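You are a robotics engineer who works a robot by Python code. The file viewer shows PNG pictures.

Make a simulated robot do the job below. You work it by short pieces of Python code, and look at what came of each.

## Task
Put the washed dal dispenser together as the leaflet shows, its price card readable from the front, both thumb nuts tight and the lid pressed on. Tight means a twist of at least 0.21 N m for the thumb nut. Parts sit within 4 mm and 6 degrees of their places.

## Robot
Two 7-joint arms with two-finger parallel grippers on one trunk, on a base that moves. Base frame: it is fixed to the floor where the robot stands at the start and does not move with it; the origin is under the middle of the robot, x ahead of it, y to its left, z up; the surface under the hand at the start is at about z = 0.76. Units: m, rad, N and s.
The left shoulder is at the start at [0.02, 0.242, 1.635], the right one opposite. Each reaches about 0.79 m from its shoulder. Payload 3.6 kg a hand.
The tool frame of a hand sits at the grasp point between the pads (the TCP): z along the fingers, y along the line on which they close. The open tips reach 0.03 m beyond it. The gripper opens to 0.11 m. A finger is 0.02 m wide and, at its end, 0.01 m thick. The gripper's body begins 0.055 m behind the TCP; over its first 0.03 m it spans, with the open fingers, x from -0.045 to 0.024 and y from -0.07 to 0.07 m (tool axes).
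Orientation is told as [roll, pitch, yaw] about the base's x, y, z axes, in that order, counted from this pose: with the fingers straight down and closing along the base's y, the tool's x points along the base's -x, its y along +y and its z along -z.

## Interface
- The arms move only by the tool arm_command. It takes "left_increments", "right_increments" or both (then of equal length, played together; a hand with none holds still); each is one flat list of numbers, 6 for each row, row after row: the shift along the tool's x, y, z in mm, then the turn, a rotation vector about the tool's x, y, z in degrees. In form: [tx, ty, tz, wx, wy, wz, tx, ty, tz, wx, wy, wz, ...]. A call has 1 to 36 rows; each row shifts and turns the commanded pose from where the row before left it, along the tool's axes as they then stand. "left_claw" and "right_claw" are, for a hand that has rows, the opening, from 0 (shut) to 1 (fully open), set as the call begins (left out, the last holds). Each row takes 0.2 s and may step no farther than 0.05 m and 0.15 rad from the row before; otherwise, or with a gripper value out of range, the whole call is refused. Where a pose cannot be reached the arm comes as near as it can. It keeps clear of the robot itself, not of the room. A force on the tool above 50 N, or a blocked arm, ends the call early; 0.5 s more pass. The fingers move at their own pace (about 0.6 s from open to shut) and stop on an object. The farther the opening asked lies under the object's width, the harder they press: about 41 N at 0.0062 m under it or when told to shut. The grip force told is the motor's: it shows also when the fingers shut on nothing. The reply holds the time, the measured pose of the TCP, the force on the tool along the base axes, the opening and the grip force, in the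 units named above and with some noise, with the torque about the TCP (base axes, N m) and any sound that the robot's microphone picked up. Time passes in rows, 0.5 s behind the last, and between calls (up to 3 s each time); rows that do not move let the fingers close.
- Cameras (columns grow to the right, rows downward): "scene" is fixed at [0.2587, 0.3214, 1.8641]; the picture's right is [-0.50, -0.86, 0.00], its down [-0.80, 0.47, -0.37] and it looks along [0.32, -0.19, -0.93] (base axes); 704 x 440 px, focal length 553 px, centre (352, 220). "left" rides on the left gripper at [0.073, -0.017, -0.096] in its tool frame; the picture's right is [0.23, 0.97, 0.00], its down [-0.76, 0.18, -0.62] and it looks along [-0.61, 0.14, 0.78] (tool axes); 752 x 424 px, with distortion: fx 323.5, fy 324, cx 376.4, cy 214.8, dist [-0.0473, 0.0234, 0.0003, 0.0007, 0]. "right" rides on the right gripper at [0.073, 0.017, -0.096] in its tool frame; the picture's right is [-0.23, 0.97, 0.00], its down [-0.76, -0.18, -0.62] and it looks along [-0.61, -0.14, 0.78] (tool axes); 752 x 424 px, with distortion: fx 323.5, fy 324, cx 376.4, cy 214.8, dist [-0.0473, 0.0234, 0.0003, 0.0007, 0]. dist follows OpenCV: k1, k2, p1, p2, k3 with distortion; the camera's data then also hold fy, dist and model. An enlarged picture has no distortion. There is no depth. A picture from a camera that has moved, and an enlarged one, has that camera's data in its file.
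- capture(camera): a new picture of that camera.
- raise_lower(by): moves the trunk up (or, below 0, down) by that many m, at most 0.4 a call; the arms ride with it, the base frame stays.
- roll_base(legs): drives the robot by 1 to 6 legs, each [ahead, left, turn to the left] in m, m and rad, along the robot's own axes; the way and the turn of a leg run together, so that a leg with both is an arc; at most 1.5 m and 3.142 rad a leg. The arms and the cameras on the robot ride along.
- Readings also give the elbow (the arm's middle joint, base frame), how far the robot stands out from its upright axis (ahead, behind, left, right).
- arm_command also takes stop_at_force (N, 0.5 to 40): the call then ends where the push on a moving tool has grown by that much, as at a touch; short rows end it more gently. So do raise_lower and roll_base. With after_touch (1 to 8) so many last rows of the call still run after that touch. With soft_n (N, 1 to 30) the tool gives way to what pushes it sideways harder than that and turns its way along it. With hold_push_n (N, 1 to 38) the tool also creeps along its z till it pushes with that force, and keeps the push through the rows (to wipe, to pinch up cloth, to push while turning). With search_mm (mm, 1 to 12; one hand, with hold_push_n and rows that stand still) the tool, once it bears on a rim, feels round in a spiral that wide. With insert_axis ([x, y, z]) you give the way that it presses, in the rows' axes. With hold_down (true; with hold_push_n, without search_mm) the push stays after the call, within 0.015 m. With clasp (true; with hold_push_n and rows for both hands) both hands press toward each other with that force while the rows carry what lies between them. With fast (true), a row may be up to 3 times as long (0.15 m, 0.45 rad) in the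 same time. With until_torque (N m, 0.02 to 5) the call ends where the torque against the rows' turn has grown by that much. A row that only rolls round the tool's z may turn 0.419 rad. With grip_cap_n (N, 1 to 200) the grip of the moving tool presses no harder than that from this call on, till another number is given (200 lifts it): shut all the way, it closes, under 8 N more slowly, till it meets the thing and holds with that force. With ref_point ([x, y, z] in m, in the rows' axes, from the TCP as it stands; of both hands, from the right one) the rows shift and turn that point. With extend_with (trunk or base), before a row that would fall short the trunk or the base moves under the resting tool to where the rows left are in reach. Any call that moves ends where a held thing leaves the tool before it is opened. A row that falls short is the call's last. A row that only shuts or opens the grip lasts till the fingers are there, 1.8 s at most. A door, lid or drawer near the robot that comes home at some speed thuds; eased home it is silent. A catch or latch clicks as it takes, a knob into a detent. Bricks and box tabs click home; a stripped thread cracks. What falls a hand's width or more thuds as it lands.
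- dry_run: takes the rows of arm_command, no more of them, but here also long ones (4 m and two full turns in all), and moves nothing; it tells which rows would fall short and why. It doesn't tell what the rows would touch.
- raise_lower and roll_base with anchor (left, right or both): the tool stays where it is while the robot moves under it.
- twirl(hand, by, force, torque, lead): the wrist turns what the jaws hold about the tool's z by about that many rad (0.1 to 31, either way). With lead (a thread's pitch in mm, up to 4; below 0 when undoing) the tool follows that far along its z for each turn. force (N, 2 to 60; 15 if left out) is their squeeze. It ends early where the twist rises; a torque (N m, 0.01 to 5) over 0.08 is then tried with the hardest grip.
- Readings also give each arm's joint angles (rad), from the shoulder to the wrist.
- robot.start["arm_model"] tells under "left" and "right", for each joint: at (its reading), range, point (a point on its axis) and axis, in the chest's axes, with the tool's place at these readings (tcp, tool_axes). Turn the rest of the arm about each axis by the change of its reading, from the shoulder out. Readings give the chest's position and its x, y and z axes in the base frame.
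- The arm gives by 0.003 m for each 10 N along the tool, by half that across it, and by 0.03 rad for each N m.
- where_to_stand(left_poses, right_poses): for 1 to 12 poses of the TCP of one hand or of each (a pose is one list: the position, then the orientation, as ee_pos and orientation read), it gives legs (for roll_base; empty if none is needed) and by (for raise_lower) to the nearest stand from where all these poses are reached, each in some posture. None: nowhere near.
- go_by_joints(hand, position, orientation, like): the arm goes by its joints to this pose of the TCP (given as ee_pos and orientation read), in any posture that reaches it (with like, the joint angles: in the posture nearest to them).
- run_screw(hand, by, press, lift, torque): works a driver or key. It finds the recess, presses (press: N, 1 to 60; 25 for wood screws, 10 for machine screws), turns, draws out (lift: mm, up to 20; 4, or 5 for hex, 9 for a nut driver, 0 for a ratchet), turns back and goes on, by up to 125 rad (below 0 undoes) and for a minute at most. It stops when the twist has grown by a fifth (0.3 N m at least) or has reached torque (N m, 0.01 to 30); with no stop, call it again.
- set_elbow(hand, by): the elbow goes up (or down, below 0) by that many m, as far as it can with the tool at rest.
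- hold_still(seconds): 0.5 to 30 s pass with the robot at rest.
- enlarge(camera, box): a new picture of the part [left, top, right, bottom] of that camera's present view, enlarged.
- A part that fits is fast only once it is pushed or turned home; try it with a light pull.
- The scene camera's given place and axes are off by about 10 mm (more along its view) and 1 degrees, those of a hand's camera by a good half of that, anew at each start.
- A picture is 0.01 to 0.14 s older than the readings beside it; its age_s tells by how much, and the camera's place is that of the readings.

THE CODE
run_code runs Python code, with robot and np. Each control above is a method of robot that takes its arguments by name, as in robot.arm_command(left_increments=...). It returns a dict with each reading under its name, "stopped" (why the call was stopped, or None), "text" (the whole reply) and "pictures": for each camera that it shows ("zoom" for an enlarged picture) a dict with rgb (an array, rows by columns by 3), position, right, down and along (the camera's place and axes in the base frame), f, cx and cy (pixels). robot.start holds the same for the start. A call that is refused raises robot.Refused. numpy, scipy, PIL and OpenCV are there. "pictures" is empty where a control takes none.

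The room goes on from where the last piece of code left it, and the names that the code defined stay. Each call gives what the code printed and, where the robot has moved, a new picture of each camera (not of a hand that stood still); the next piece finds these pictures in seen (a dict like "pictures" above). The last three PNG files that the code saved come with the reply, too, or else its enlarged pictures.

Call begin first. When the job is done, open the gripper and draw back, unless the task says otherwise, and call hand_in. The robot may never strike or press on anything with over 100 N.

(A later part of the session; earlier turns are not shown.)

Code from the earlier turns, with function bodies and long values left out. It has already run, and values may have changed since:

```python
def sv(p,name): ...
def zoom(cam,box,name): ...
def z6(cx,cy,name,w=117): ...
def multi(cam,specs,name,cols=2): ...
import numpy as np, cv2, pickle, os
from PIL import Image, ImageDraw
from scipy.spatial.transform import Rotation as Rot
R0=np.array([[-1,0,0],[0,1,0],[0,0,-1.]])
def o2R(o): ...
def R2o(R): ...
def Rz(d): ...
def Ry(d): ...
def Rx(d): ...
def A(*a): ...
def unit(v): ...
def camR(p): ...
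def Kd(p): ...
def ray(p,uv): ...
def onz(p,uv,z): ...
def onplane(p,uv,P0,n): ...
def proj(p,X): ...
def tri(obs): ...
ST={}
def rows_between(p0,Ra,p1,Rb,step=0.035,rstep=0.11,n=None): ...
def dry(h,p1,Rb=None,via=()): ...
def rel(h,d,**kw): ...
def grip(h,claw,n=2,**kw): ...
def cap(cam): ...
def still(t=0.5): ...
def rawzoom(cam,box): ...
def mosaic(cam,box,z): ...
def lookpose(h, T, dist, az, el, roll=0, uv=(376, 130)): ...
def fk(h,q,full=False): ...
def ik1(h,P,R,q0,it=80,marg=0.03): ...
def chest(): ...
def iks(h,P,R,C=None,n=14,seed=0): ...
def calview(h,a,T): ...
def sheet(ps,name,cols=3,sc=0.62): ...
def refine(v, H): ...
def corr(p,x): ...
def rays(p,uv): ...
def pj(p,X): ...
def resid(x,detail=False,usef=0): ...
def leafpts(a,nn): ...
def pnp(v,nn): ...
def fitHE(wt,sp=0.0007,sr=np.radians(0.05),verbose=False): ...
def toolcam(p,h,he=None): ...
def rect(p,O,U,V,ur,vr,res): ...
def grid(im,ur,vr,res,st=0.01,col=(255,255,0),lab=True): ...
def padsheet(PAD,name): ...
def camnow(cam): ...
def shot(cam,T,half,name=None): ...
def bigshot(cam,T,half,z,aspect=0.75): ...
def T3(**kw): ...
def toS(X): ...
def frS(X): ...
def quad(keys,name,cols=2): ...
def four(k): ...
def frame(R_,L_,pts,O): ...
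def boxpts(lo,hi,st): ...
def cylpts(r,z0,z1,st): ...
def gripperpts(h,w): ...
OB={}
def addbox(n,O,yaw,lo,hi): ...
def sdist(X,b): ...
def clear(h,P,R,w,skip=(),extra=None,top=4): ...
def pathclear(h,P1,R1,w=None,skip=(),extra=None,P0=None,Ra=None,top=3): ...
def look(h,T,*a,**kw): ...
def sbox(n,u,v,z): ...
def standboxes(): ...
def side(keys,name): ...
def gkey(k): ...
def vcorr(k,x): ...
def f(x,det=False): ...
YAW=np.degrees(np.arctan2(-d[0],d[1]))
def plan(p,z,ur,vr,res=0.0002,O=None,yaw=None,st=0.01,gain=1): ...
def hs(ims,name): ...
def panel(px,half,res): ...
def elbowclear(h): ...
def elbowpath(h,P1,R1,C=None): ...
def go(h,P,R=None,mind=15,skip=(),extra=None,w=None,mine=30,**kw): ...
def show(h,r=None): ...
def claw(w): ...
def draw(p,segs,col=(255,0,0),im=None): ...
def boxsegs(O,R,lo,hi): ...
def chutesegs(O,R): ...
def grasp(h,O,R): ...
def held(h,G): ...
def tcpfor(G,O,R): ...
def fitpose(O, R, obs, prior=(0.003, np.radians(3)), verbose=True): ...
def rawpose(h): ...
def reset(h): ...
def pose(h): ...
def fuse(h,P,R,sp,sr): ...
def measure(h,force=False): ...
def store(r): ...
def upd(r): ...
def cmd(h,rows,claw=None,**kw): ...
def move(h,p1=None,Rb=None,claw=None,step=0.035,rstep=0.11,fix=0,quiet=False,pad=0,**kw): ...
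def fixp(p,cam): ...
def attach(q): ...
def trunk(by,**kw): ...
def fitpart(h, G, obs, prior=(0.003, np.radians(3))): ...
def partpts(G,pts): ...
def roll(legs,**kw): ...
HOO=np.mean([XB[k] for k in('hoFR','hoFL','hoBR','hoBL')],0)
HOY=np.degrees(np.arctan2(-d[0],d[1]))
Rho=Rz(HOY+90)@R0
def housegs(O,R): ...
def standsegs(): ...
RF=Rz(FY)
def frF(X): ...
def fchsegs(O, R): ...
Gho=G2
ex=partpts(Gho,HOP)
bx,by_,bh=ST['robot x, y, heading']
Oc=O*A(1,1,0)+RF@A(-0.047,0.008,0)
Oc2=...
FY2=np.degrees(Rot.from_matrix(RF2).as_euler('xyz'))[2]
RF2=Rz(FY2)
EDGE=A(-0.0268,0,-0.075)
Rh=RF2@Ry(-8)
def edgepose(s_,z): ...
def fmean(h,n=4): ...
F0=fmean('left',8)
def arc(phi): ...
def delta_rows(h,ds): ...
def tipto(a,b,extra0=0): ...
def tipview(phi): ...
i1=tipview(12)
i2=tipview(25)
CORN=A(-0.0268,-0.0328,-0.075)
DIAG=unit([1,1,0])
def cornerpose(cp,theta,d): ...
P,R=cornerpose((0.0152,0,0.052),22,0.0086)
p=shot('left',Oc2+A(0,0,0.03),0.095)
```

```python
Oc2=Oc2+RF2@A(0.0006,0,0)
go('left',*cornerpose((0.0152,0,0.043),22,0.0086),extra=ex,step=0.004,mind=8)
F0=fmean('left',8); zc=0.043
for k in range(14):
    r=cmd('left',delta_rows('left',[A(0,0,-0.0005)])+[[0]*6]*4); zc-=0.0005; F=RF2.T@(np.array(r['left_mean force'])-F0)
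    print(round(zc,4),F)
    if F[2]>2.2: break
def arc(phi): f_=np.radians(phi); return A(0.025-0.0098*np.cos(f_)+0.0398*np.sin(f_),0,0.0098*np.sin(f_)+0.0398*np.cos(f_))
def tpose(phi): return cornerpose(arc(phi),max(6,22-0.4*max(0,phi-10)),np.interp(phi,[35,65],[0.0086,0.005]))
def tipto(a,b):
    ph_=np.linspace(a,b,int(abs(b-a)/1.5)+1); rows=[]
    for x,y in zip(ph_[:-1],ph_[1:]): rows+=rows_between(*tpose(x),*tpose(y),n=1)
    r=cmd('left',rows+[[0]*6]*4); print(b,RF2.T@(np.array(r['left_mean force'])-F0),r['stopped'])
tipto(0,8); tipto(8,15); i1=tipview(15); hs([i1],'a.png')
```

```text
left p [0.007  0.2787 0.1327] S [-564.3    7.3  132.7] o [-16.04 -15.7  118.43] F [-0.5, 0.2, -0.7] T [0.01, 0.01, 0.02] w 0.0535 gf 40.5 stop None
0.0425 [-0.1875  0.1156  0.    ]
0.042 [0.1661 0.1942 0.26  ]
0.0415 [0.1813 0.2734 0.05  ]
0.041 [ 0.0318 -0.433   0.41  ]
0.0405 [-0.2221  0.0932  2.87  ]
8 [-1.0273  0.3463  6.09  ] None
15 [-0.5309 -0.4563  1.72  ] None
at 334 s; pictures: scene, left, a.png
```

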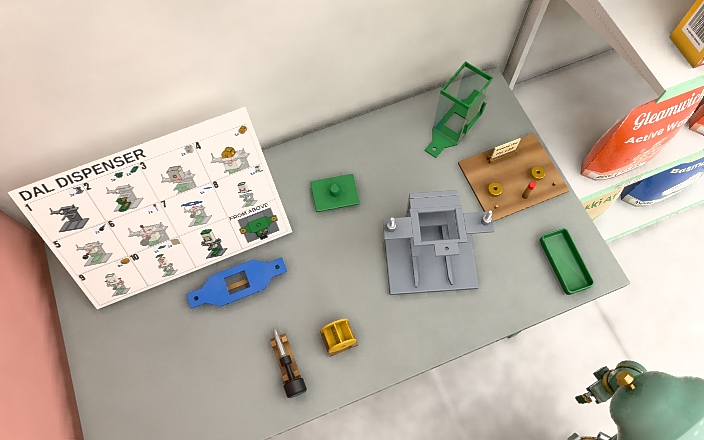

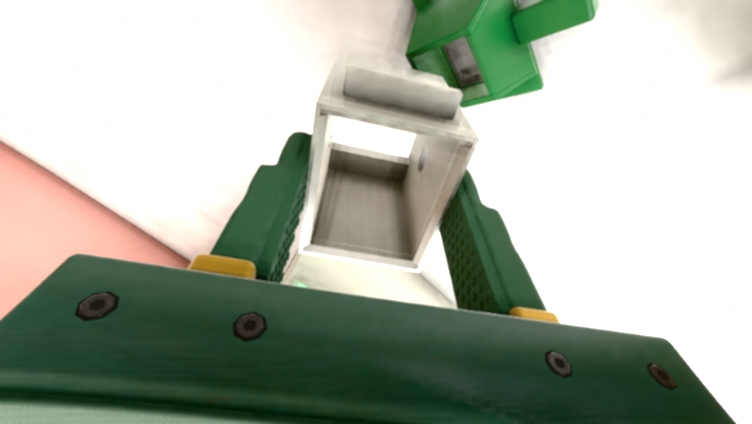

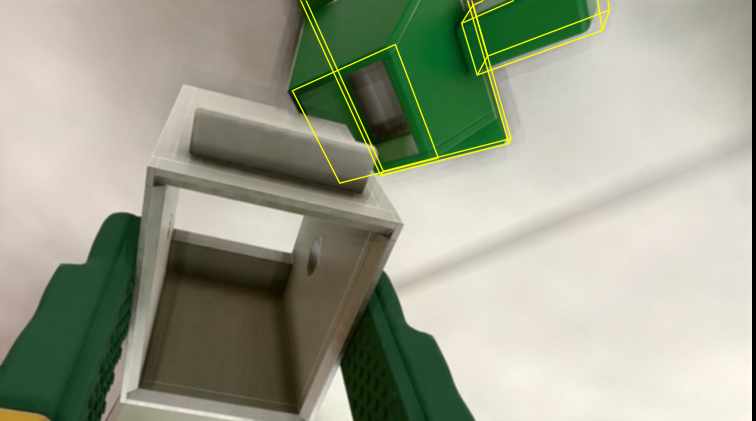

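```python
tipto(15,30); i1=tipview(30)
tipto(30,44); i2=tipview(44)
hs([i1,i2],'a.png')
```

```text
30 [-0.2544  0.1878  0.39  ] None
44 [-0.0772 -0.2378  0.29  ] None
at 340 s; pictures: scene, left, a.png
```

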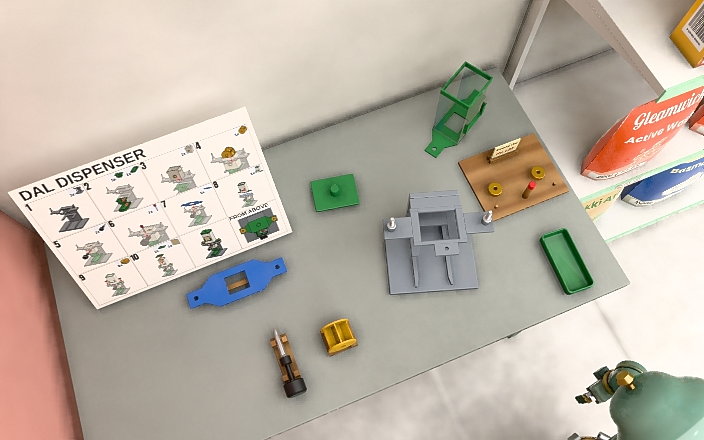

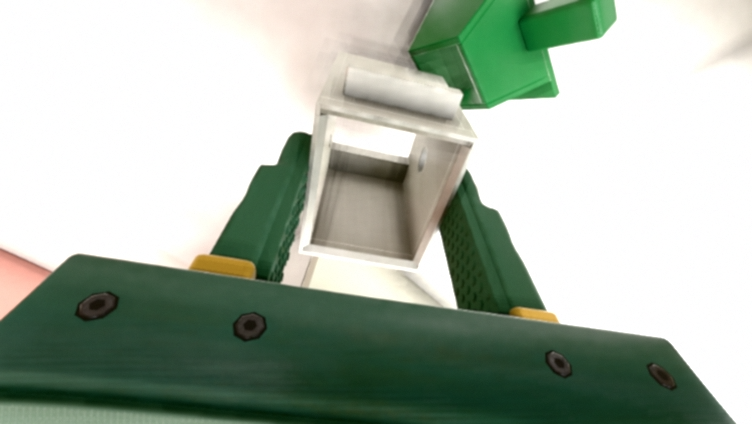

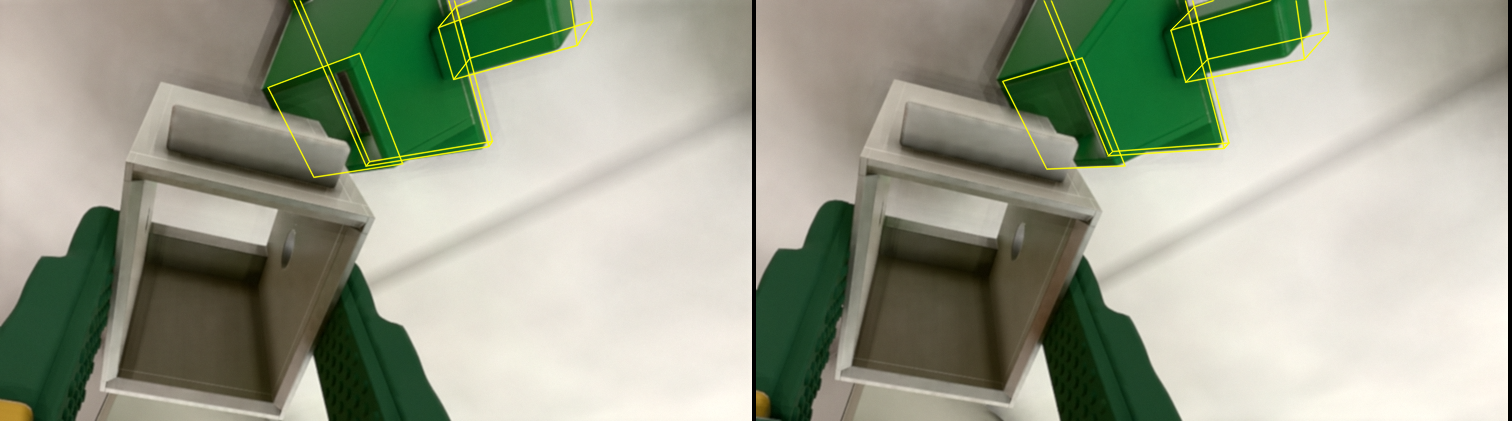

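```python
tipto(44,60); i1=tipview(60)
tipto(60,73); i2=tipview(73)
hs([i1,i2],'a.png')
```

```text
60 [ 0.0797 -0.0784  0.2   ] None
73 [-0.289   0.1654  0.18  ] None
at 345 s; pictures: scene, left, a.png
```

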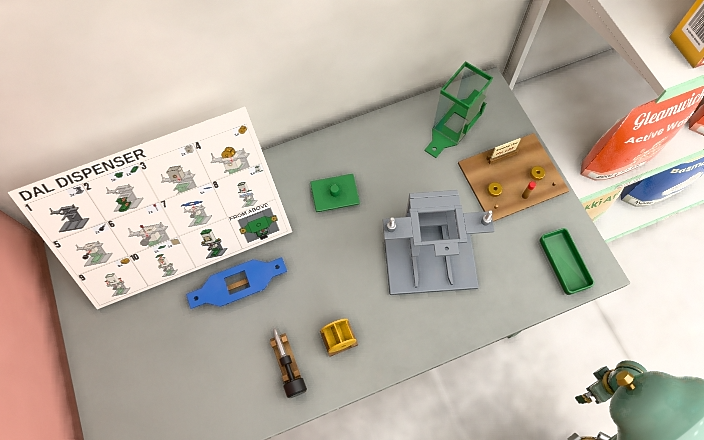

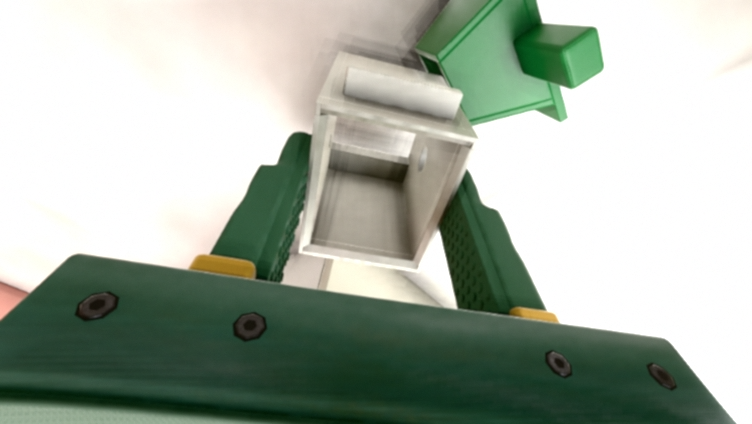

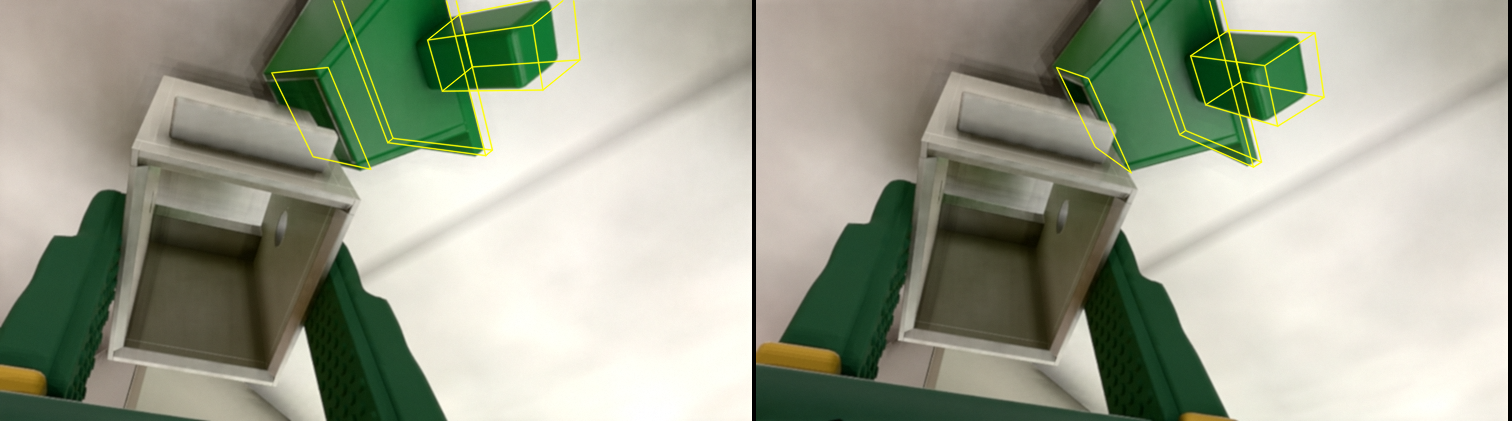

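```python
P,R=pose('left')
print(dry('left',P+RF2@A(0.008,0,0),R),dry('left',P+RF2@A(0.03,0,0.012),R))
r=cmd('left',delta_rows('left',[RF2@A(0.001,0,0)]*8)+[[0]*6]*2); i1=tipview(82)
r=cmd('left',delta_rows('left',[RF2@A(0.001,0,0.0005)]*26)+[[0]*6]*2); show('left',r); i2=tipview(99.5)
hs([i1,i2],'a.png')
```

```text
every row is in reach every row is in reach
left p [0.0412 0.38   0.1217] S [-579.8  113.   121.7] o [ -4.3   -4.53 116.54] F [0.0, 0.1, -0.7] T [-0.02, -0.02, 0.01] w 0.0535 gf 40.0 stop None
   > left_mean force: [0.11, 0.08, -0.71]
at 353 s; pictures: scene, left, a.png
```

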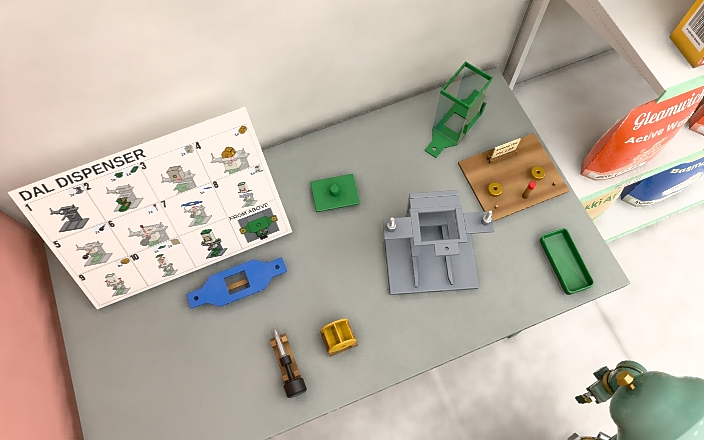

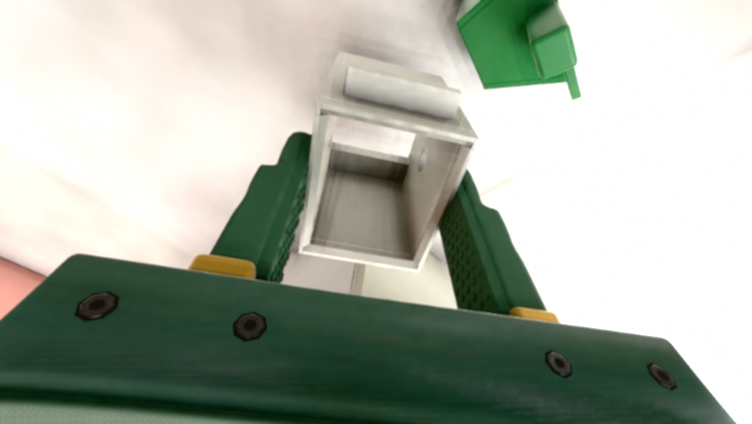

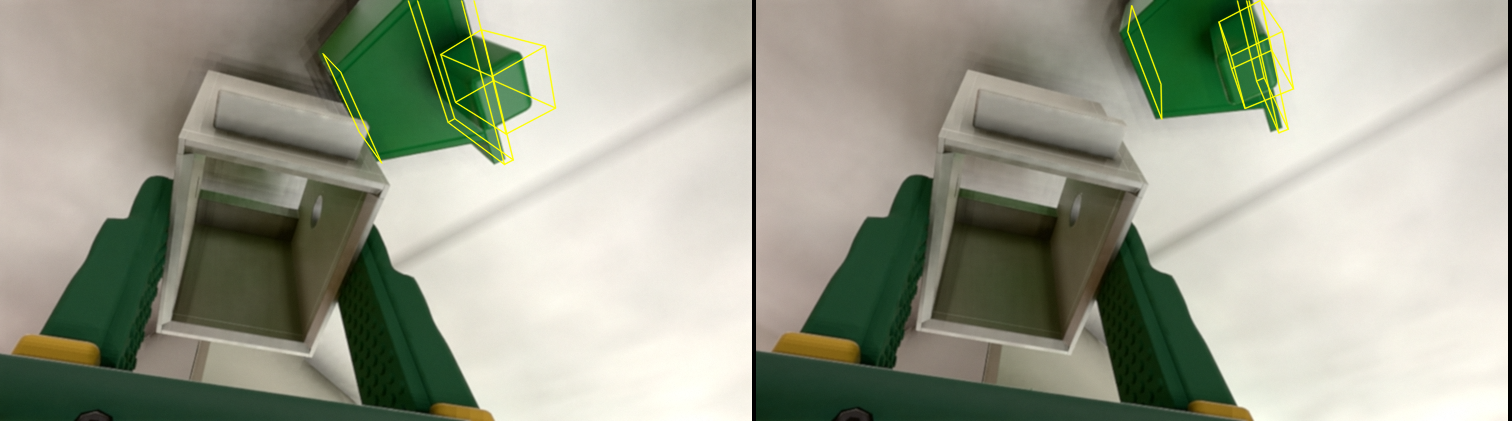

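```python
addbox('fchute',Oc2,FY2,(0.022,-0.039,0),(0.072,0.039,0.082))
P,R=pose('left'); go('left',P+A(0.005,0,0.10),Rz(116)@R0,extra=ex,step=0.015,mind=5,mine=15)
go('left',A(0.09,0.21,0.23),Rz(113)@R0,extra=ex,step=0.02)
trunk(0.3); trunk(0.28)
go('left',A(0.11,0.19,0.95),Rho,extra=ex,step=0.02); go('right',A(0.10,-0.25,0.96),Ry(-15)@R0)
print(ST['left_elbow'],ST['right_elbow'],ST['stands out'])
bx,by_,bh=ST['robot x, y, heading']
roll([[0,-0.085-by_,-bh],[0.04-bx,0,0]])
```

```text
Traceback (most recent call last):
  File "code83", line 3, in <module>
    P,R=pose('left'); go('left',P+A(0.005,0,0.10),Rz(116)@R0,extra=ex,step=0.015,mind=5,mine=15)
                      ~~^^^^^^^^^^^^^^^^^^^^^^^^^^^^^^^^^^^^^^^^^^^^^^^^^^^^^^^^^^^^^^^^^^^^^^^^
  File "code40", line 15, in go
    if c and c[0][0]<mind: raise RuntimeError('too close %s'%c)
                           ^^^^^^^^^^^^^^^^^^^^^^^^^^^^^^^^^^^^
RuntimeError: too close [(4.7, 'held', 'fchute', 0.0), (19.0, 'fing', 'fchute', 0.0), (33.3, 'held', 'floor', 0.0)]
at 353 s; pictures: none, as the robot has not moved
```

```python
P,R=pose('left'); go('left',P+RF2@A(0.012,0,0.03),R,extra=ex,step=0.01,mind=4,mine=10)
P,R=pose('left'); go('left',P+A(0.02,0,0.07),Rz(116)@R0,extra=ex,step=0.015,mind=5,mine=5)
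go('left',A(0.09,0.21,0.23),Rz(113)@R0,extra=ex,step=0.02,mine=5)
trunk(0.3); trunk(0.28)
go('left',A(0.11,0.19,0.95),Rho,extra=ex,step=0.02); go('right',A(0.10,-0.25,0.96),Ry(-15)@R0)
print(ST['left_elbow'],ST['right_elbow'],ST['stands out'])
bx,by_,bh=ST['robot x, y, heading']
roll([[0,-0.085-by_,-bh],[0.04-bx,0,0]])
```

```text
left p [0.0448 0.3912 0.1519] S [-581.6  124.6  151.9] o [ -4.3   -4.53 116.6 ] F [0.1, 0.1, -1.5] T [-0.02, -0.02, 0.04] w 0.0535 gf 40.2 stop None
   elbow [-0.0868, 0.3126, 0.596] predicted [-0.0885  0.3111  0.5936] (49, 'lshelf')
left p [0.0647 0.3913 0.2217] S [-563.9  133.7  221.7] o [ -0.06  -0.23 116.08] F [-0.6, -0.4, -1.9] T [0.0, -0.02, 0.03] w 0.0535 gf 40.2 stop None
   elbow [-0.1214, 0.351, 0.6289] predicted [-0.1255  0.3509  0.6264] (32, 'lshelf')
left p [0.0899 0.2104 0.2299] S [-459.5  -16.1  229.9] o [  0.34   0.23 113.16] F [-0.2, 0.4, -1.0] T [0.03, -0.02, 0.03] w 0.0535 gf 39.9 stop None
trunk [-0.1667, -0.0446, 1.1875] L [0.0892, 0.2095, 0.5291] [-0.1543, 0.2424, 0.8766] (171, 'table') R [0.0526, -0.3145, 0.5409] [-0.2012, -0.2987, 0.8747] (137, 'table') None
trunk [-0.2154, -0.0443, 1.4646] L [0.0902, 0.2108, 0.8097] [-0.1527, 0.2371, 1.1566] (187, 'lshelf') R [0.0518, -0.3139, 0.8217] [-0.2034, -0.2908, 1.1515] (263, 'table') None
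left p [0.1108 0.1893 0.9507] S [-431.3  -25.4  950.7] o [  0.34   0.23 113.04] F [-0.5, 0.0, -0.9] T [-0.02, -0.03, 0.01] w 0.0535 gf 40.1 stop None
right p [ 0.0995 -0.25    0.9593] S [-242.3 -422.1  959.3] o [ -0.17 -14.5    0.17] F [0.8, 0.2, -1.5] T [0.01, -0.01, -0.02] w 0.1098 gf 0.1 stop None
[-0.176, 0.2097, 1.153] [-0.2341, -0.2635, 1.1579] [0.4, 0.32, 0.303, 0.299]
base [0.0401, -0.0827, 0.004] stands out [0.401, 0.319, 0.302, 0.301] chest [0.0405, -0.0841, 1.4661] L [0.3656, 0.1499, 0.9496] [0.0776, 0.1694, 1.155] (207, 's_stud1') R [0.3554, -0.2886, 0.9584] [0.0195, -0.3006, 1.159] (102, 'shelf') None
at 374 s; pictures: scene, right, left
```

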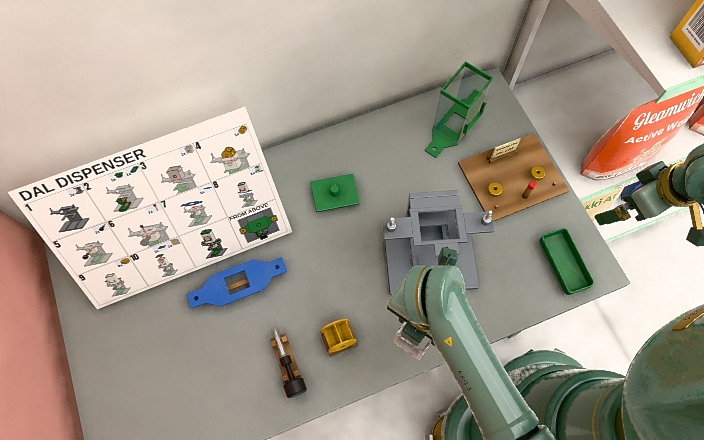

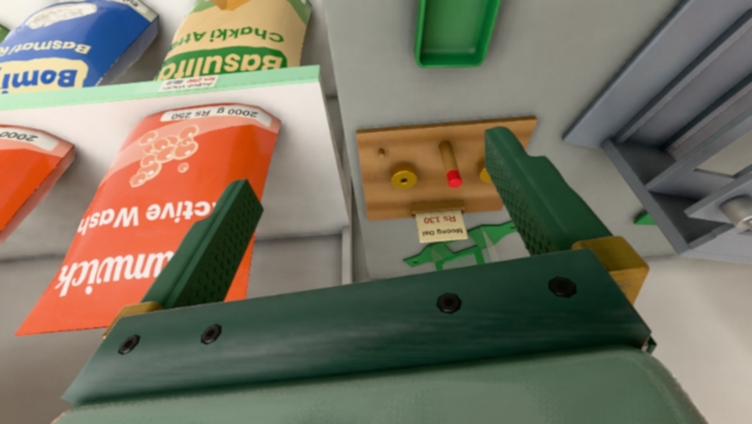

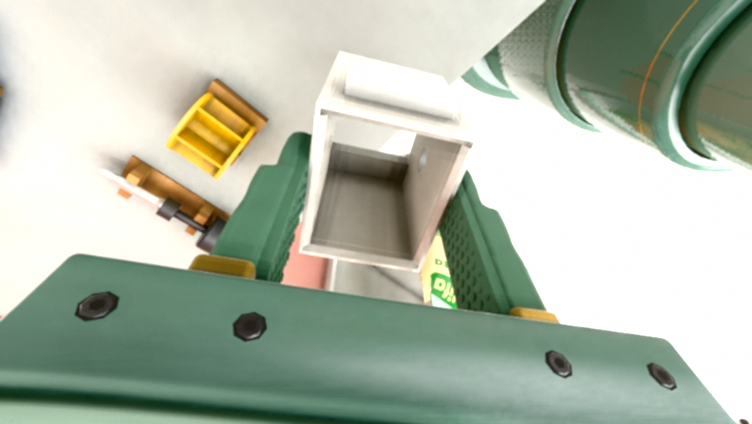

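```python
go('right',A(0.37,-0.25,1.09),Ry(-30)@R0)
go('left',A(0.44,0.20,1.0),None,extra=ex,step=0.02)
P,R=tcpfor(Gho,HOO,Rz(HOY))
go('left',A(0.53,0.23,1.03),R,extra=ex,step=0.02)
trunk(-0.10)
go('left',P+A(0,0,0.07),R,extra=ex,step=0.02)
trunk(-0.05)
go('left',P+A(0,0,0.004),R,extra=ex,step=0.008,mind=2,fix=1)
def touchdown(h,maxd=0.008,st=0.0005,thr=1.5,dirn=(0,0,-1),F0=None,n=4,verbose=True):
    dirn=np.array(dirn,float); F0=fmean(h,6) if F0 is None else F0; d=0; log=[]
    while d<maxd-1e-9:
        r=cmd(h,delta_rows(h,[dirn*st])+[[0]*6]*n); d+=st; F=np.array(r[h+'_mean force'])-F0
        log.append('%.1f:%s'%(d*1000,(F@Rz(YAW)).round(1)))
        if -F@dirn>thr or np.linalg.norm(F)>thr*2.5 or r['stopped']: break
    if verbose: print(' '.join(log)); show(h)
    return d,F
touchdown('left',st=0.0007,thr=1.5)
grip('left',claw(0.075),n=3)
go('left',pose('left')[0]+A(0,0,0.06),None,step=0.02); still()
addbox('housing',HOO,HOY,(-0.028,-0.043,-0.076),(0.028,0.043,0))
p=shot('left',HOO-A(0,0,0.02),0.1); Image.fromarray(draw(p,housegs(HOO,Rz(HOY)))).save('a.png')
```

```text
right p [ 0.3705 -0.2499  1.0908] S [  -0.8 -299.2 1090.8] o [  0.11 -29.97   0.  ] F [0.6, -0.9, -0.2] T [-0.02, 0.0, -0.03] w 0.1098 gf 0.3 stop None
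left p [0.4257 0.1903 0.991 ] S [-151.   118.2  991. ] o [  0.29  -0.11 113.16] F [-0.5, -0.2, -0.8] T [0.03, 0.01, 0.02] w 0.0535 gf 40.2 stop stopped in row 6 (right hand): the arm was blocked (arm near the robot's body); the commanded pose is now the measured one
Traceback (most recent call last):
  File "code85", line 3, in <module>
    go('left',A(0.44,0.20,1.0),None,extra=ex,step=0.02)
    ~~^^^^^^^^^^^^^^^^^^^^^^^^^^^^^^^^^^^^^^^^^^^^^^^^^
  File "code40", line 23, in go
    if r['stopped'] and 'stop_at_force' not in kw: raise RuntimeError(r['stopped'])
                                                   ^^^^^^^^^^^^^^^^^^^^^^^^^^^^^^^^
RuntimeError: stopped in row 6 (right hand): the arm was blocked (arm near the robot's body); the commanded pose is now the measured one
at 377 s; pictures: scene, right, left
```

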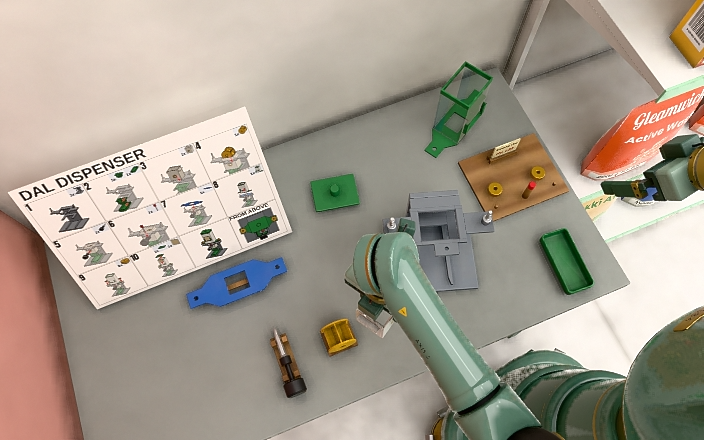

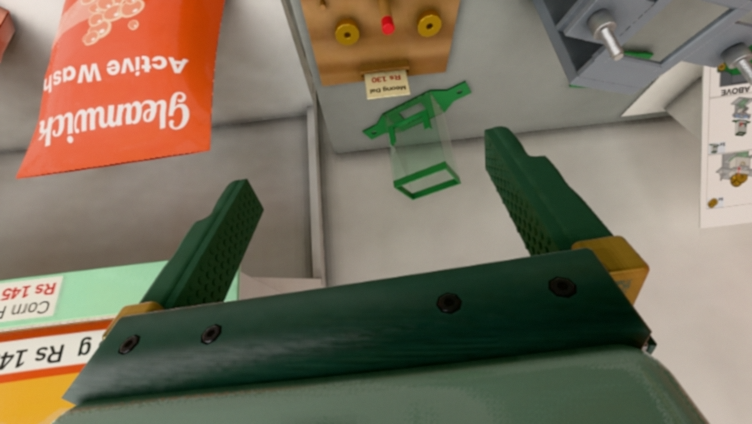

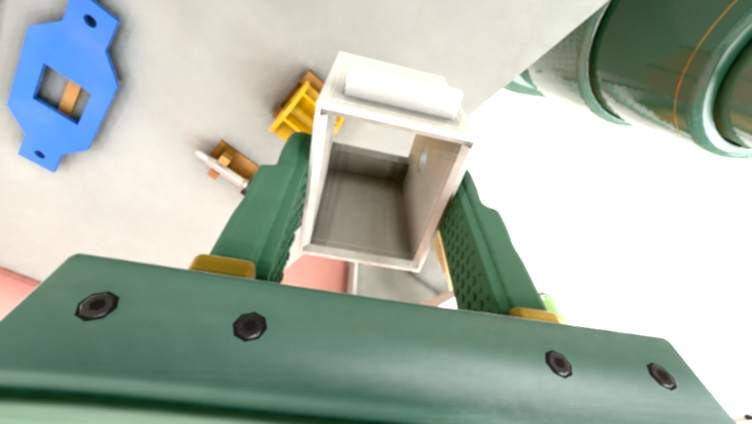

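```python
print(ST['right_elbow'],ST['right_joint angles'],ST['left_elbow'])
reset('right')
r=upd(robot.set_elbow(hand='right',by=0.03)); print(ST['right_elbow'],ST['right_joint angles'],r['stopped'])
P,R=tcpfor(Gho,HOO,Rz(HOY))
go('left',A(0.53,0.23,1.03),R,extra=ex,step=0.02)
trunk(-0.10)
go('left',P+A(0,0,0.07),R,extra=ex,step=0.02)
trunk(-0.05)
go('left',P+A(0,0,0.004),R,extra=ex,step=0.008,mind=2,fix=1)
def touchdown(h,maxd=0.008,st=0.0005,thr=1.5,dirn=(0,0,-1),F0=None,n=4,verbose=True):
    dirn=np.array(dirn,float); F0=fmean(h,6) if F0 is None else F0; d=0; log=[]
    while d<maxd-1e-9:
        r=cmd(h,delta_rows(h,[dirn*st])+[[0]*6]*n); d+=st; F=np.array(r[h+'_mean force'])-F0
        log.append('%.1f:%s'%(d*1000,(F@Rz(YAW)).round(1)))
        if -F@dirn>thr or np.linalg.norm(F)>thr*2.5 or r['stopped']: break
    if verbose: print(' '.join(log)); show(h)
    return d,F
d,F=touchdown('left',st=0.0007,thr=1.5)
assert F[2]>1
grip('left',claw(0.075),n=3)
go('left',pose('left')[0]+A(0,0,0.06),None,step=0.02); still()
addbox('housing',HOO,HOY,(-0.028,-0.043,-0.076),(0.028,0.043,0))
p=shot('left',HOO-A(0,0,0.02),0.1); Image.fromarray(draw(p,housegs(HOO,Rz(HOY)))).save('a.png')
```

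```text
[0.0041, -0.2946, 1.1566] [-0.257, -0.073, -0.234, 2.253, 0.34, -1.796, 0.698] [0.1379, 0.1732, 1.1629]
[0.0936, -0.4654, 1.1875] [0.045, 0.522, -0.696, 2.253, 0.641, -1.892, 1.454] None
left p [0.5291 0.2305 1.0288] S [ -77.   200.8 1028.8] o [ -0.17  -0.11 113.79] F [0.0, -0.6, -0.2] T [0.02, -0.03, -0.02] w 0.0535 gf 40.5 stop None
trunk [0.0487, -0.0842, 1.3687] L [0.5291, 0.2306, 0.9287] [0.2687, 0.1121, 1.1279] (156, 's_stud1') R [0.3709, -0.2512, 0.99] [0.0265, -0.3566, 1.0592] (150, 'shelf') None
left p [0.5574 0.2353 0.9149] S [-54.  218.  914.9] o [  0.    -0.17 113.16] F [-0.3, 0.2, -0.5] T [0.03, -0.03, -0.02] w 0.0535 gf 41.1 stop None
trunk [0.0564, -0.0837, 1.3168] L [0.5582, 0.2343, 0.867] [0.3061, 0.1025, 1.1116] (108, 's_stud1') R [0.3713, -0.2506, 0.9401] [0.0221, -0.3551, 1.007] (151, 'shelf') None
left p [0.5574 0.2353 0.8481] S [-54.1 218.  848.1] o [  0.    -0.17 113.16] F [-0.4, -0.4, 0.0] T [0.02, 0.01, -0.01] w 0.0535 gf 40.8 stop None
0.7:[-0.3 -0.2  0. ] 1.4:[ 0.1 -0.4 -0.1] 2.1:[-0.2 -0.  -0.1] 2.8:[-0.   0.1 -0. ] 3.5:[-0.1  0.   0.1] 4.2:[ 0.  -0.1  2. ]
left p [0.5566 0.2358 0.8431] S [-55.  218.1 843.1] o [ -0.11  -0.06 113.67] F [-0.7, 0.6, 1.0] T [-0.03, -0.03, 0.02] w 0.0535 gf 40.1 stop None
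left p [0.5567 0.2356 0.8435] S [-54.8 217.9 843.5] o [  0.    -0.06 113.67] F [0.2, -0.1, -0.9] T [0.01, 0.02, 0.01] w 0.0754 gf 0.1 stop None
   > left_mean force: [-0.1, 0.15, 0.38]
left p [0.5566 0.2355 0.9037] S [-54.8 217.8 903.7] o [ -0.17   0.   113.56] F [-0.4, -0.2, -0.3] T [-0.03, 0.01, -0.02] w 0.0754 gf 0.1 stop None
at 396 s; pictures: scene, right, left, a.png
```

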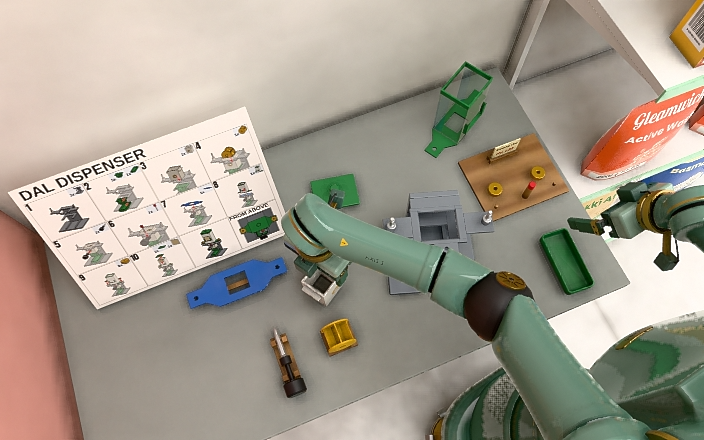

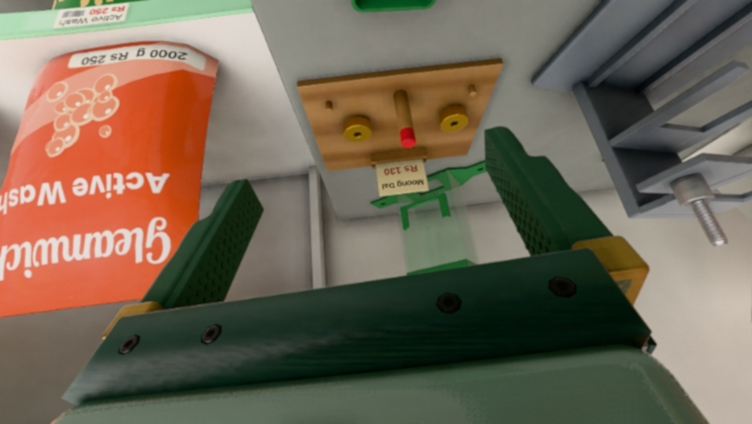

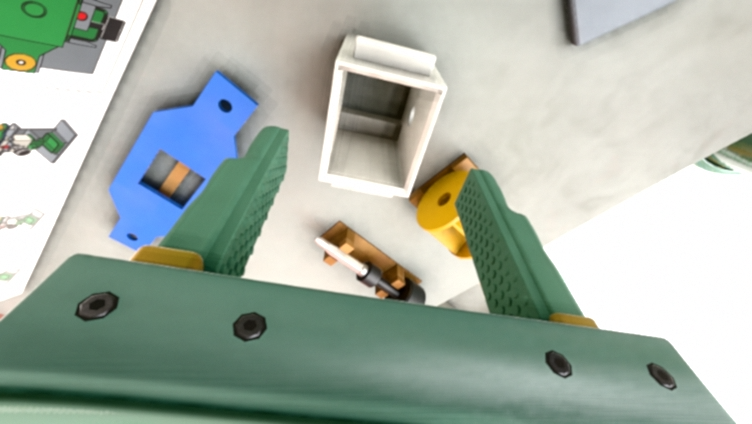

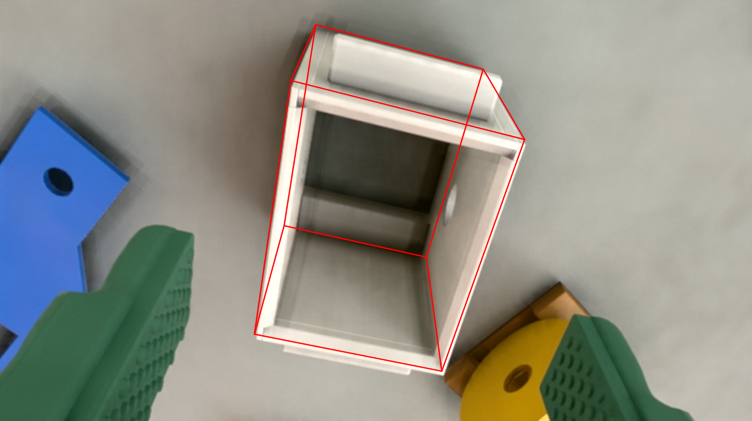

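```python
trunk(0.14)
go('left',A(0.43,0.18,1.0),Rz(90)@R0)
go('left',A(0.37,0.15,0.95),Rz(71)@R0,claw=claw(0.05)); go('right',A(0.35,-0.31,0.95),Ry(-10)@R0)
print(ST['left_elbow'],ST['right_elbow'],ST['stands out'])
bx,by_,bh=ST['robot x, y, heading']
roll([[-0.255-bx,0,-bh],[0,0.06-by_,0]])
bx,by_,bh=ST['robot x, y, heading']
go('left',A(bx+0.31,by_+0.25,0.81),Rz(71)@R0); go('right',A(bx+0.27,by_-0.28,0.82),R0)
trunk(-0.3); trunk(-0.2); trunk(max(ST['trunk travel left (down, up)'][0],-0.12)); print(ST['trunk travel left (down, up)'])
```

```text
trunk [0.041, -0.0847, 1.4544] L [0.5556, 0.2344, 1.0437] [0.3174, 0.0875, 1.2901] (248, 'leaflet2') R [0.3724, -0.2516, 1.0786] [0.0234, -0.3532, 1.1407] (150, 'shelf') None
left p [0.4298 0.1799 1.0004] S [-142.7  110.8 1000.4] o [-0.11  0.   89.73] F [-0.2, 0.2, 0.2] T [0.03, 0.02, -0.03] w 0.0754 gf 0.0 stop None
left p [0.3703 0.1506 0.9495] S [-182.4   57.6  949.5] o [-0.17 -0.06 70.93] F [-0.3, -0.6, 0.0] T [-0.01, -0.04, 0.01] w 0.0504 gf 0.0 stop None
right p [ 0.3495 -0.3106  0.9501] S [   8.  -362.8  950.1] o [  0.   -10.2    0.17] F [0.2, 0.2, 0.5] T [0.01, 0.0, 0.0] w 0.1098 gf 0.1 stop None
[0.0821, 0.1465, 1.1437] [0.0361, -0.3864, 1.1475] [0.396, 0.319, 0.297, 0.363]
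base [-0.2592, 0.0579, -0.004] stands out [0.396, 0.315, 0.296, 0.364] chest [-0.2544, 0.0545, 1.4565] L [0.076, 0.2896, 0.9504] [-0.2146, 0.2871, 1.1459] (124, 'lshelf') R [0.0527, -0.1711, 0.9497] [-0.2597, -0.2433, 1.1501] (388, 'reartable') None
left p [0.051  0.308  0.8111] S [-538.4   53.3  811.1] o [ 0.   -0.11 70.76] F [-0.5, -0.4, 0.2] T [0.02, 0.02, 0.0] w 0.0504 gf 0.1 stop None
right p [ 0.0122 -0.2223  0.8202] S [-332.7 -437.   820.2] o [ 0.11 -0.23  0.11] F [-0.7, 0.6, 0.3] T [0.0, 0.03, 0.03] w 0.1098 gf 0.0 stop None
trunk [-0.1956, 0.0555, 1.1576] L [0.0506, 0.3087, 0.5106] [-0.2023, 0.3285, 0.8407] (98, 'lshelf') R [0.0107, -0.2219, 0.5196] [-0.2391, -0.258, 0.8545] (186, 'table') None
trunk [-0.1075, 0.0567, 0.9574] L [0.0508, 0.3075, 0.3096] [-0.1961, 0.3314, 0.6551] (96, 'lshelf') R [0.0124, -0.2236, 0.3206] [-0.2257, -0.2544, 0.6746] (204, 'tleg2') None
trunk [-0.0728, 0.0561, 0.8861] L [0.0512, 0.3078, 0.2411] [-0.1885, 0.3394, 0.5914] (96, 'lshelf') R [0.0115, -0.221, 0.2514] [-0.2196, -0.2456, 0.6175] (206, 'tleg2') None
[0.0, 0.763]
at 418 s; pictures: scene, right, left
```

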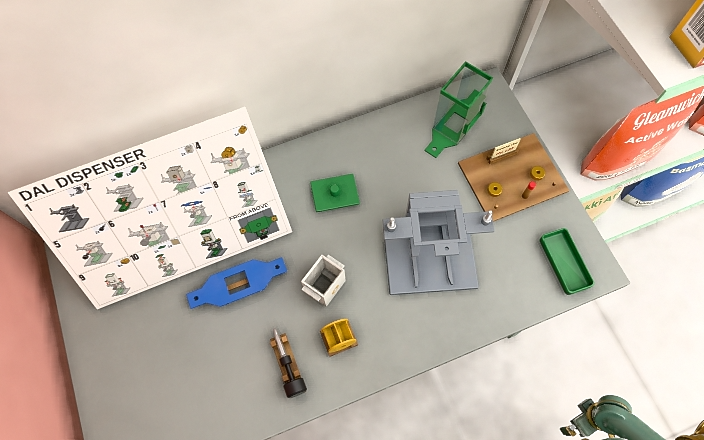

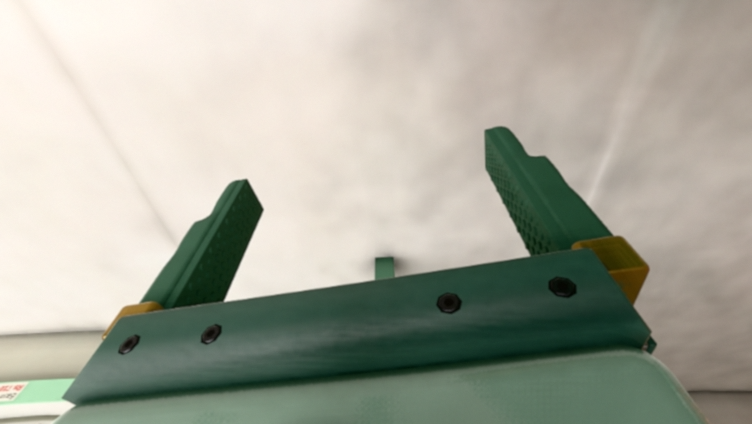

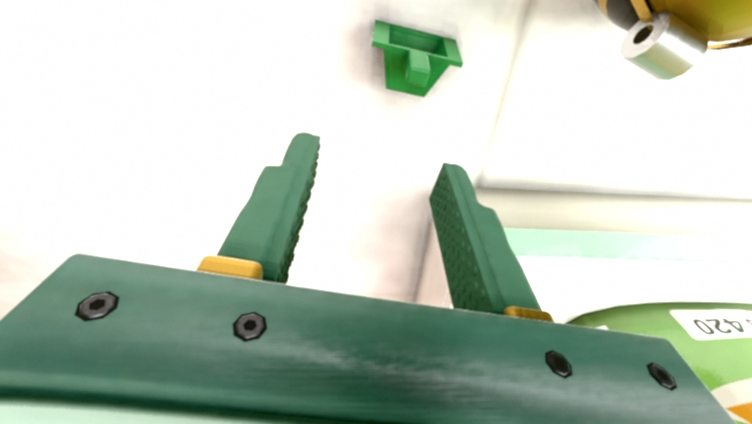

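```python
def chutesegs(O,R):
    n=np.array([[-0.018,-0.0177,-0.039],[0.018,-0.0177,-0.039],[0.018,0.0177,-0.039],[-0.018,0.0177,-0.039],[-0.018,-0.0177,-0.039]])@R.T+O
    return boxsegs(O,R,(-0.025,-0.038,-0.003),(0.025,0.038,0))+boxsegs(O,R,(-0.055,-0.0075,-0.012),(-0.025,0.0075,0))+[n]
Rt=RF2@Ry(100); Ot=Oc2+RF2@A(0.026,0,0)-Rt@A(0.025,0,0); Rc_=Rt@Rx(180)
tip=Ot+Rc_@A(-0.055,0,-0.006); print(tip)
go('left',A(tip[0],tip[1],0.125),Rz(FY2)@R0,step=0.02,mind=8,claw=claw(0.04)); still()
p=shot('left',Ot+A(0,0,0.015),0.075); Image.fromarray(draw(p,chutesegs(Ot,Rc_))).save('a.png'); sv(p,'b.png')
for z in(0.095,0.092,0.09,0.088,0.086): print(z,dry('left',A(tip[0],tip[1],z),Rz(FY2)@R0)[:120])
```

```text
[0.02   0.3083 0.0777]
left p [0.0192 0.3083 0.1244] S [-566.9   39.1  124.4] o [-0.11  0.11 70.99] F [0.6, 0.0, 0.6] T [-0.02, -0.01, 0.0] w 0.0407 gf 0.1 stop None
0.095 every row is in reach
0.092 every row is in reach
0.09 every row is in reach
0.088 every row is in reach
0.086 left hand would fall short: row 1 (row 1: the arm is stretched; short by 0.003 m and 0.0 rad; no clear posture reaches t
at 420 s; pictures: scene, left, a.png, b.png
```

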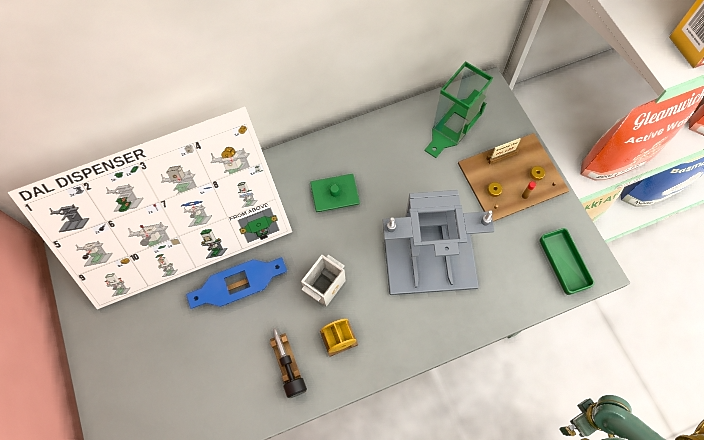

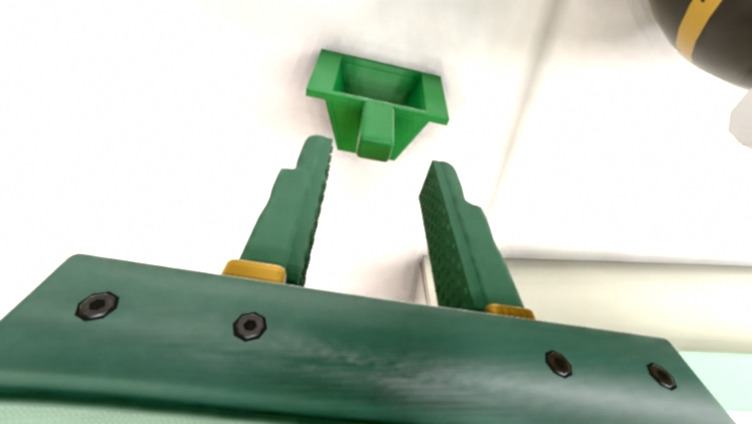

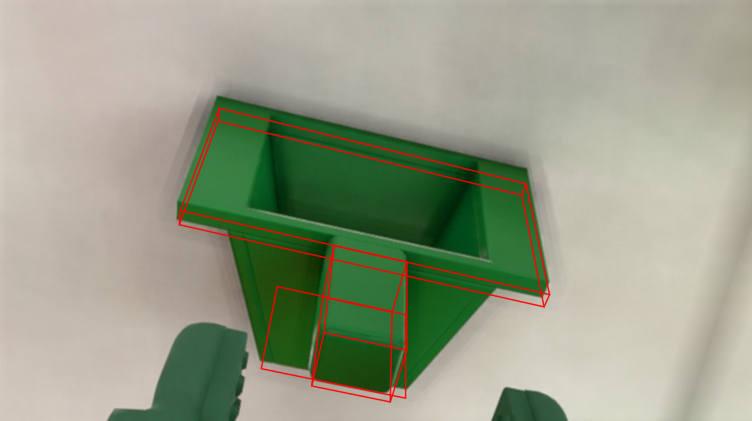

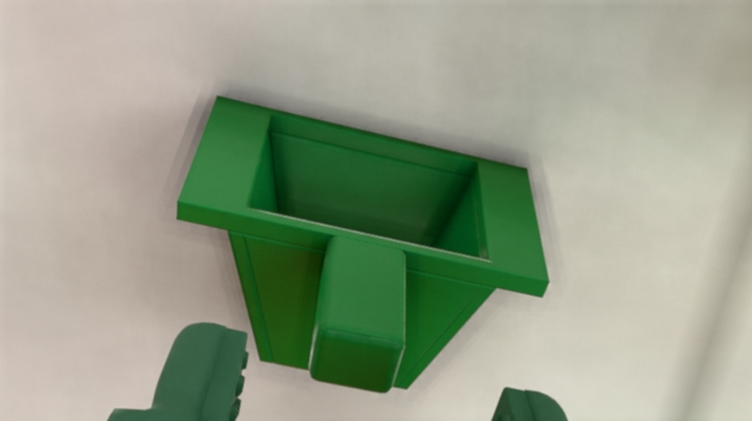

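```python
CK={'BL':(0.025,0.038,0),'BR':(0.025,-0.038,0),'FL':(-0.025,0.038,0),'FR':(-0.025,-0.038,0),'FLu':(-0.025,0.038,-0.003),'FRu':(-0.025,-0.038,-0.003),'nFL':(-0.018,0.0177,-0.039),'nFR':(-0.018,-0.0177,-0.039),'nBL':(0.018,0.0177,-0.039),'nBR':(0.018,-0.0177,-0.039)}
Ot2,Rc2=fitpose(Ot,Rc_,[(p,CK[k],uv) for k,uv in dict(BL=(218,96),BR=(527,168),FL=(178,202),FR=(548,282),FLu=(177,219),FRu=(543,297),nFL=(260,360),nFR=(407,390)).items()],prior=(A(0.001,0.005,0.005),np.radians([3,2,0.5])))
gp=Ot2+Rc2@A(-0.045,0,-0.006); yy=np.degrees(np.arctan2(-Rc2[1,1],-Rc2[0,1]))-90; print(gp,yy,Ot2+Rc2@A(-0.055,0,-0.006))
go('left',A(gp[0],gp[1],0.11),Rz(yy)@R0,step=0.01,skip=['fchute'],fix=1)
go('left',A(gp[0],gp[1],0.0885),Rz(yy)@R0,step=0.005,skip=['fchute']); still()
print(ST['left_joint angles'])
p=shot('left',Ot2+A(0,0,0.025),0.07); Image.fromarray(draw(p,chutesegs(Ot2,Rc2))).save('a.png')
```

```text
shift mm [0.68 0.84 2.06] turn [-0.73 -1.4   0.04] res [-0.9  0.7  0.3  1.4 -1.   1.3  1.   1.8 -0.7 -1.5  0.6 -0.9  1.5 -0.4 -0.7 -2.2]
[0.0198 0.3054 0.0672] 71.84519669025062 [0.0204 0.3072 0.077 ]
left p [0.0199 0.3056 0.1099] S [-565.    37.1  109.9] o [-0.06  0.   71.91] F [-0.9, -0.1, 0.1] T [-0.02, -0.02, -0.02] w 0.0407 gf 0.1 stop None
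left p [0.0199 0.3055 0.0886] S [-565.    37.    88.6] o [-0.11 -0.06 71.91] F [0.0, -0.4, -0.2] T [0.01, -0.03, -0.01] w 0.0407 gf 0.1 stop None
[0.593, 0.038, -0.314, 0.168, 0.312, -0.241, 1.379]
at 423 s; pictures: scene, left, a.png
```

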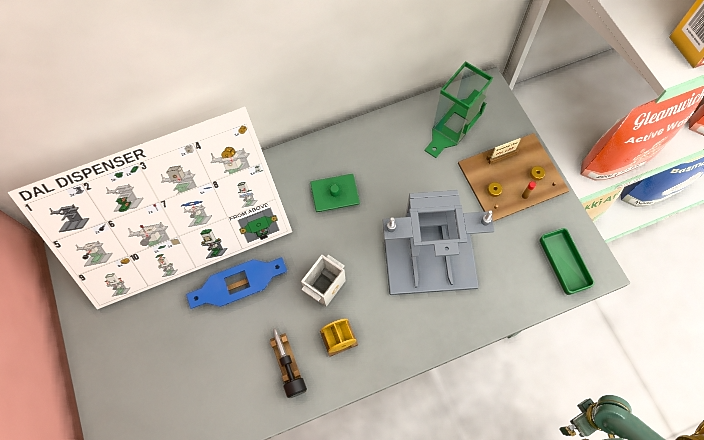

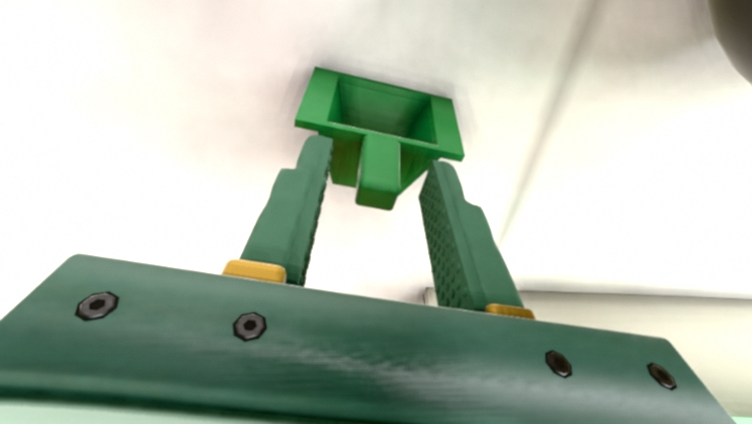

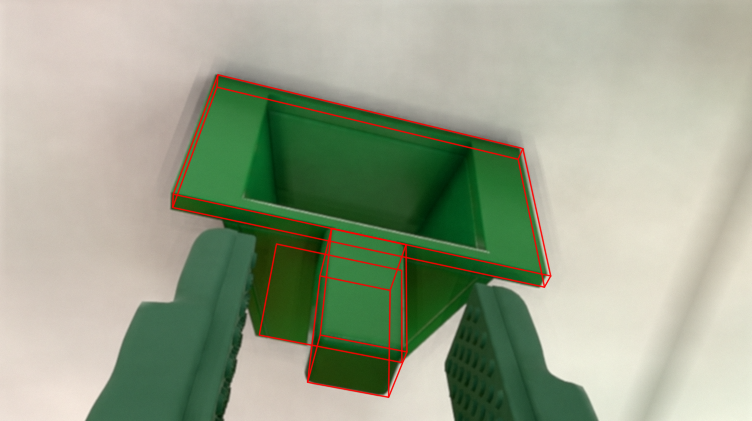

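```python
grip('left',claw(0.0110),n=4); still()
Gch=grasp('left',Ot2,Rc2); print(Gch[0]*1000); OB.pop('fchute')
def chview():
    O,R=held('left',Gch); p=shot('left',O+R@A(-0.025,0,-0.005),0.065); return p,draw(p,chutesegs(*held('left',Gch)))
go('left',pose('left')[0]+A(0,0,0.012),None,step=0.004); still()
pa,i1=chview()
P0=pose('left')[0]
for k in range(2):
    move('left',P0+A(0.03,0.01,0.006),None,quiet=True,step=0.02); move('left',P0,None,quiet=True,step=0.02)
still(5); show('left')
pb,i2=chview(); hs([i1,i2],'a.png')
```

```text
left p [0.0199 0.3056 0.0885] S [-565.    37.    88.5] o [-0.06  0.   71.91] F [-2.6, -1.2, 11.3] T [-0.03, -0.06, -0.03] w 0.0149 gf 24.0 stop None
   > left_mean force: [-0.65, -0.18, 4.81]
[14.9987  0.1868 64.1809]
left p [0.0199 0.3059 0.1003] S [-565.1   37.3  100.3] o [-0.06  0.   71.91] F [0.3, 0.2, 0.7] T [-0.02, -0.01, 0.0] w 0.0149 gf 24.2 stop None
left p [0.02   0.3056 0.0998] S [-565.    37.1   99.8] o [-0.06  0.   71.91] F [0.6, 0.5, -0.5] T [0.01, -0.01, 0.05] w 0.0149 gf 24.0 stop None
at 435 s; pictures: scene, left, a.png
```

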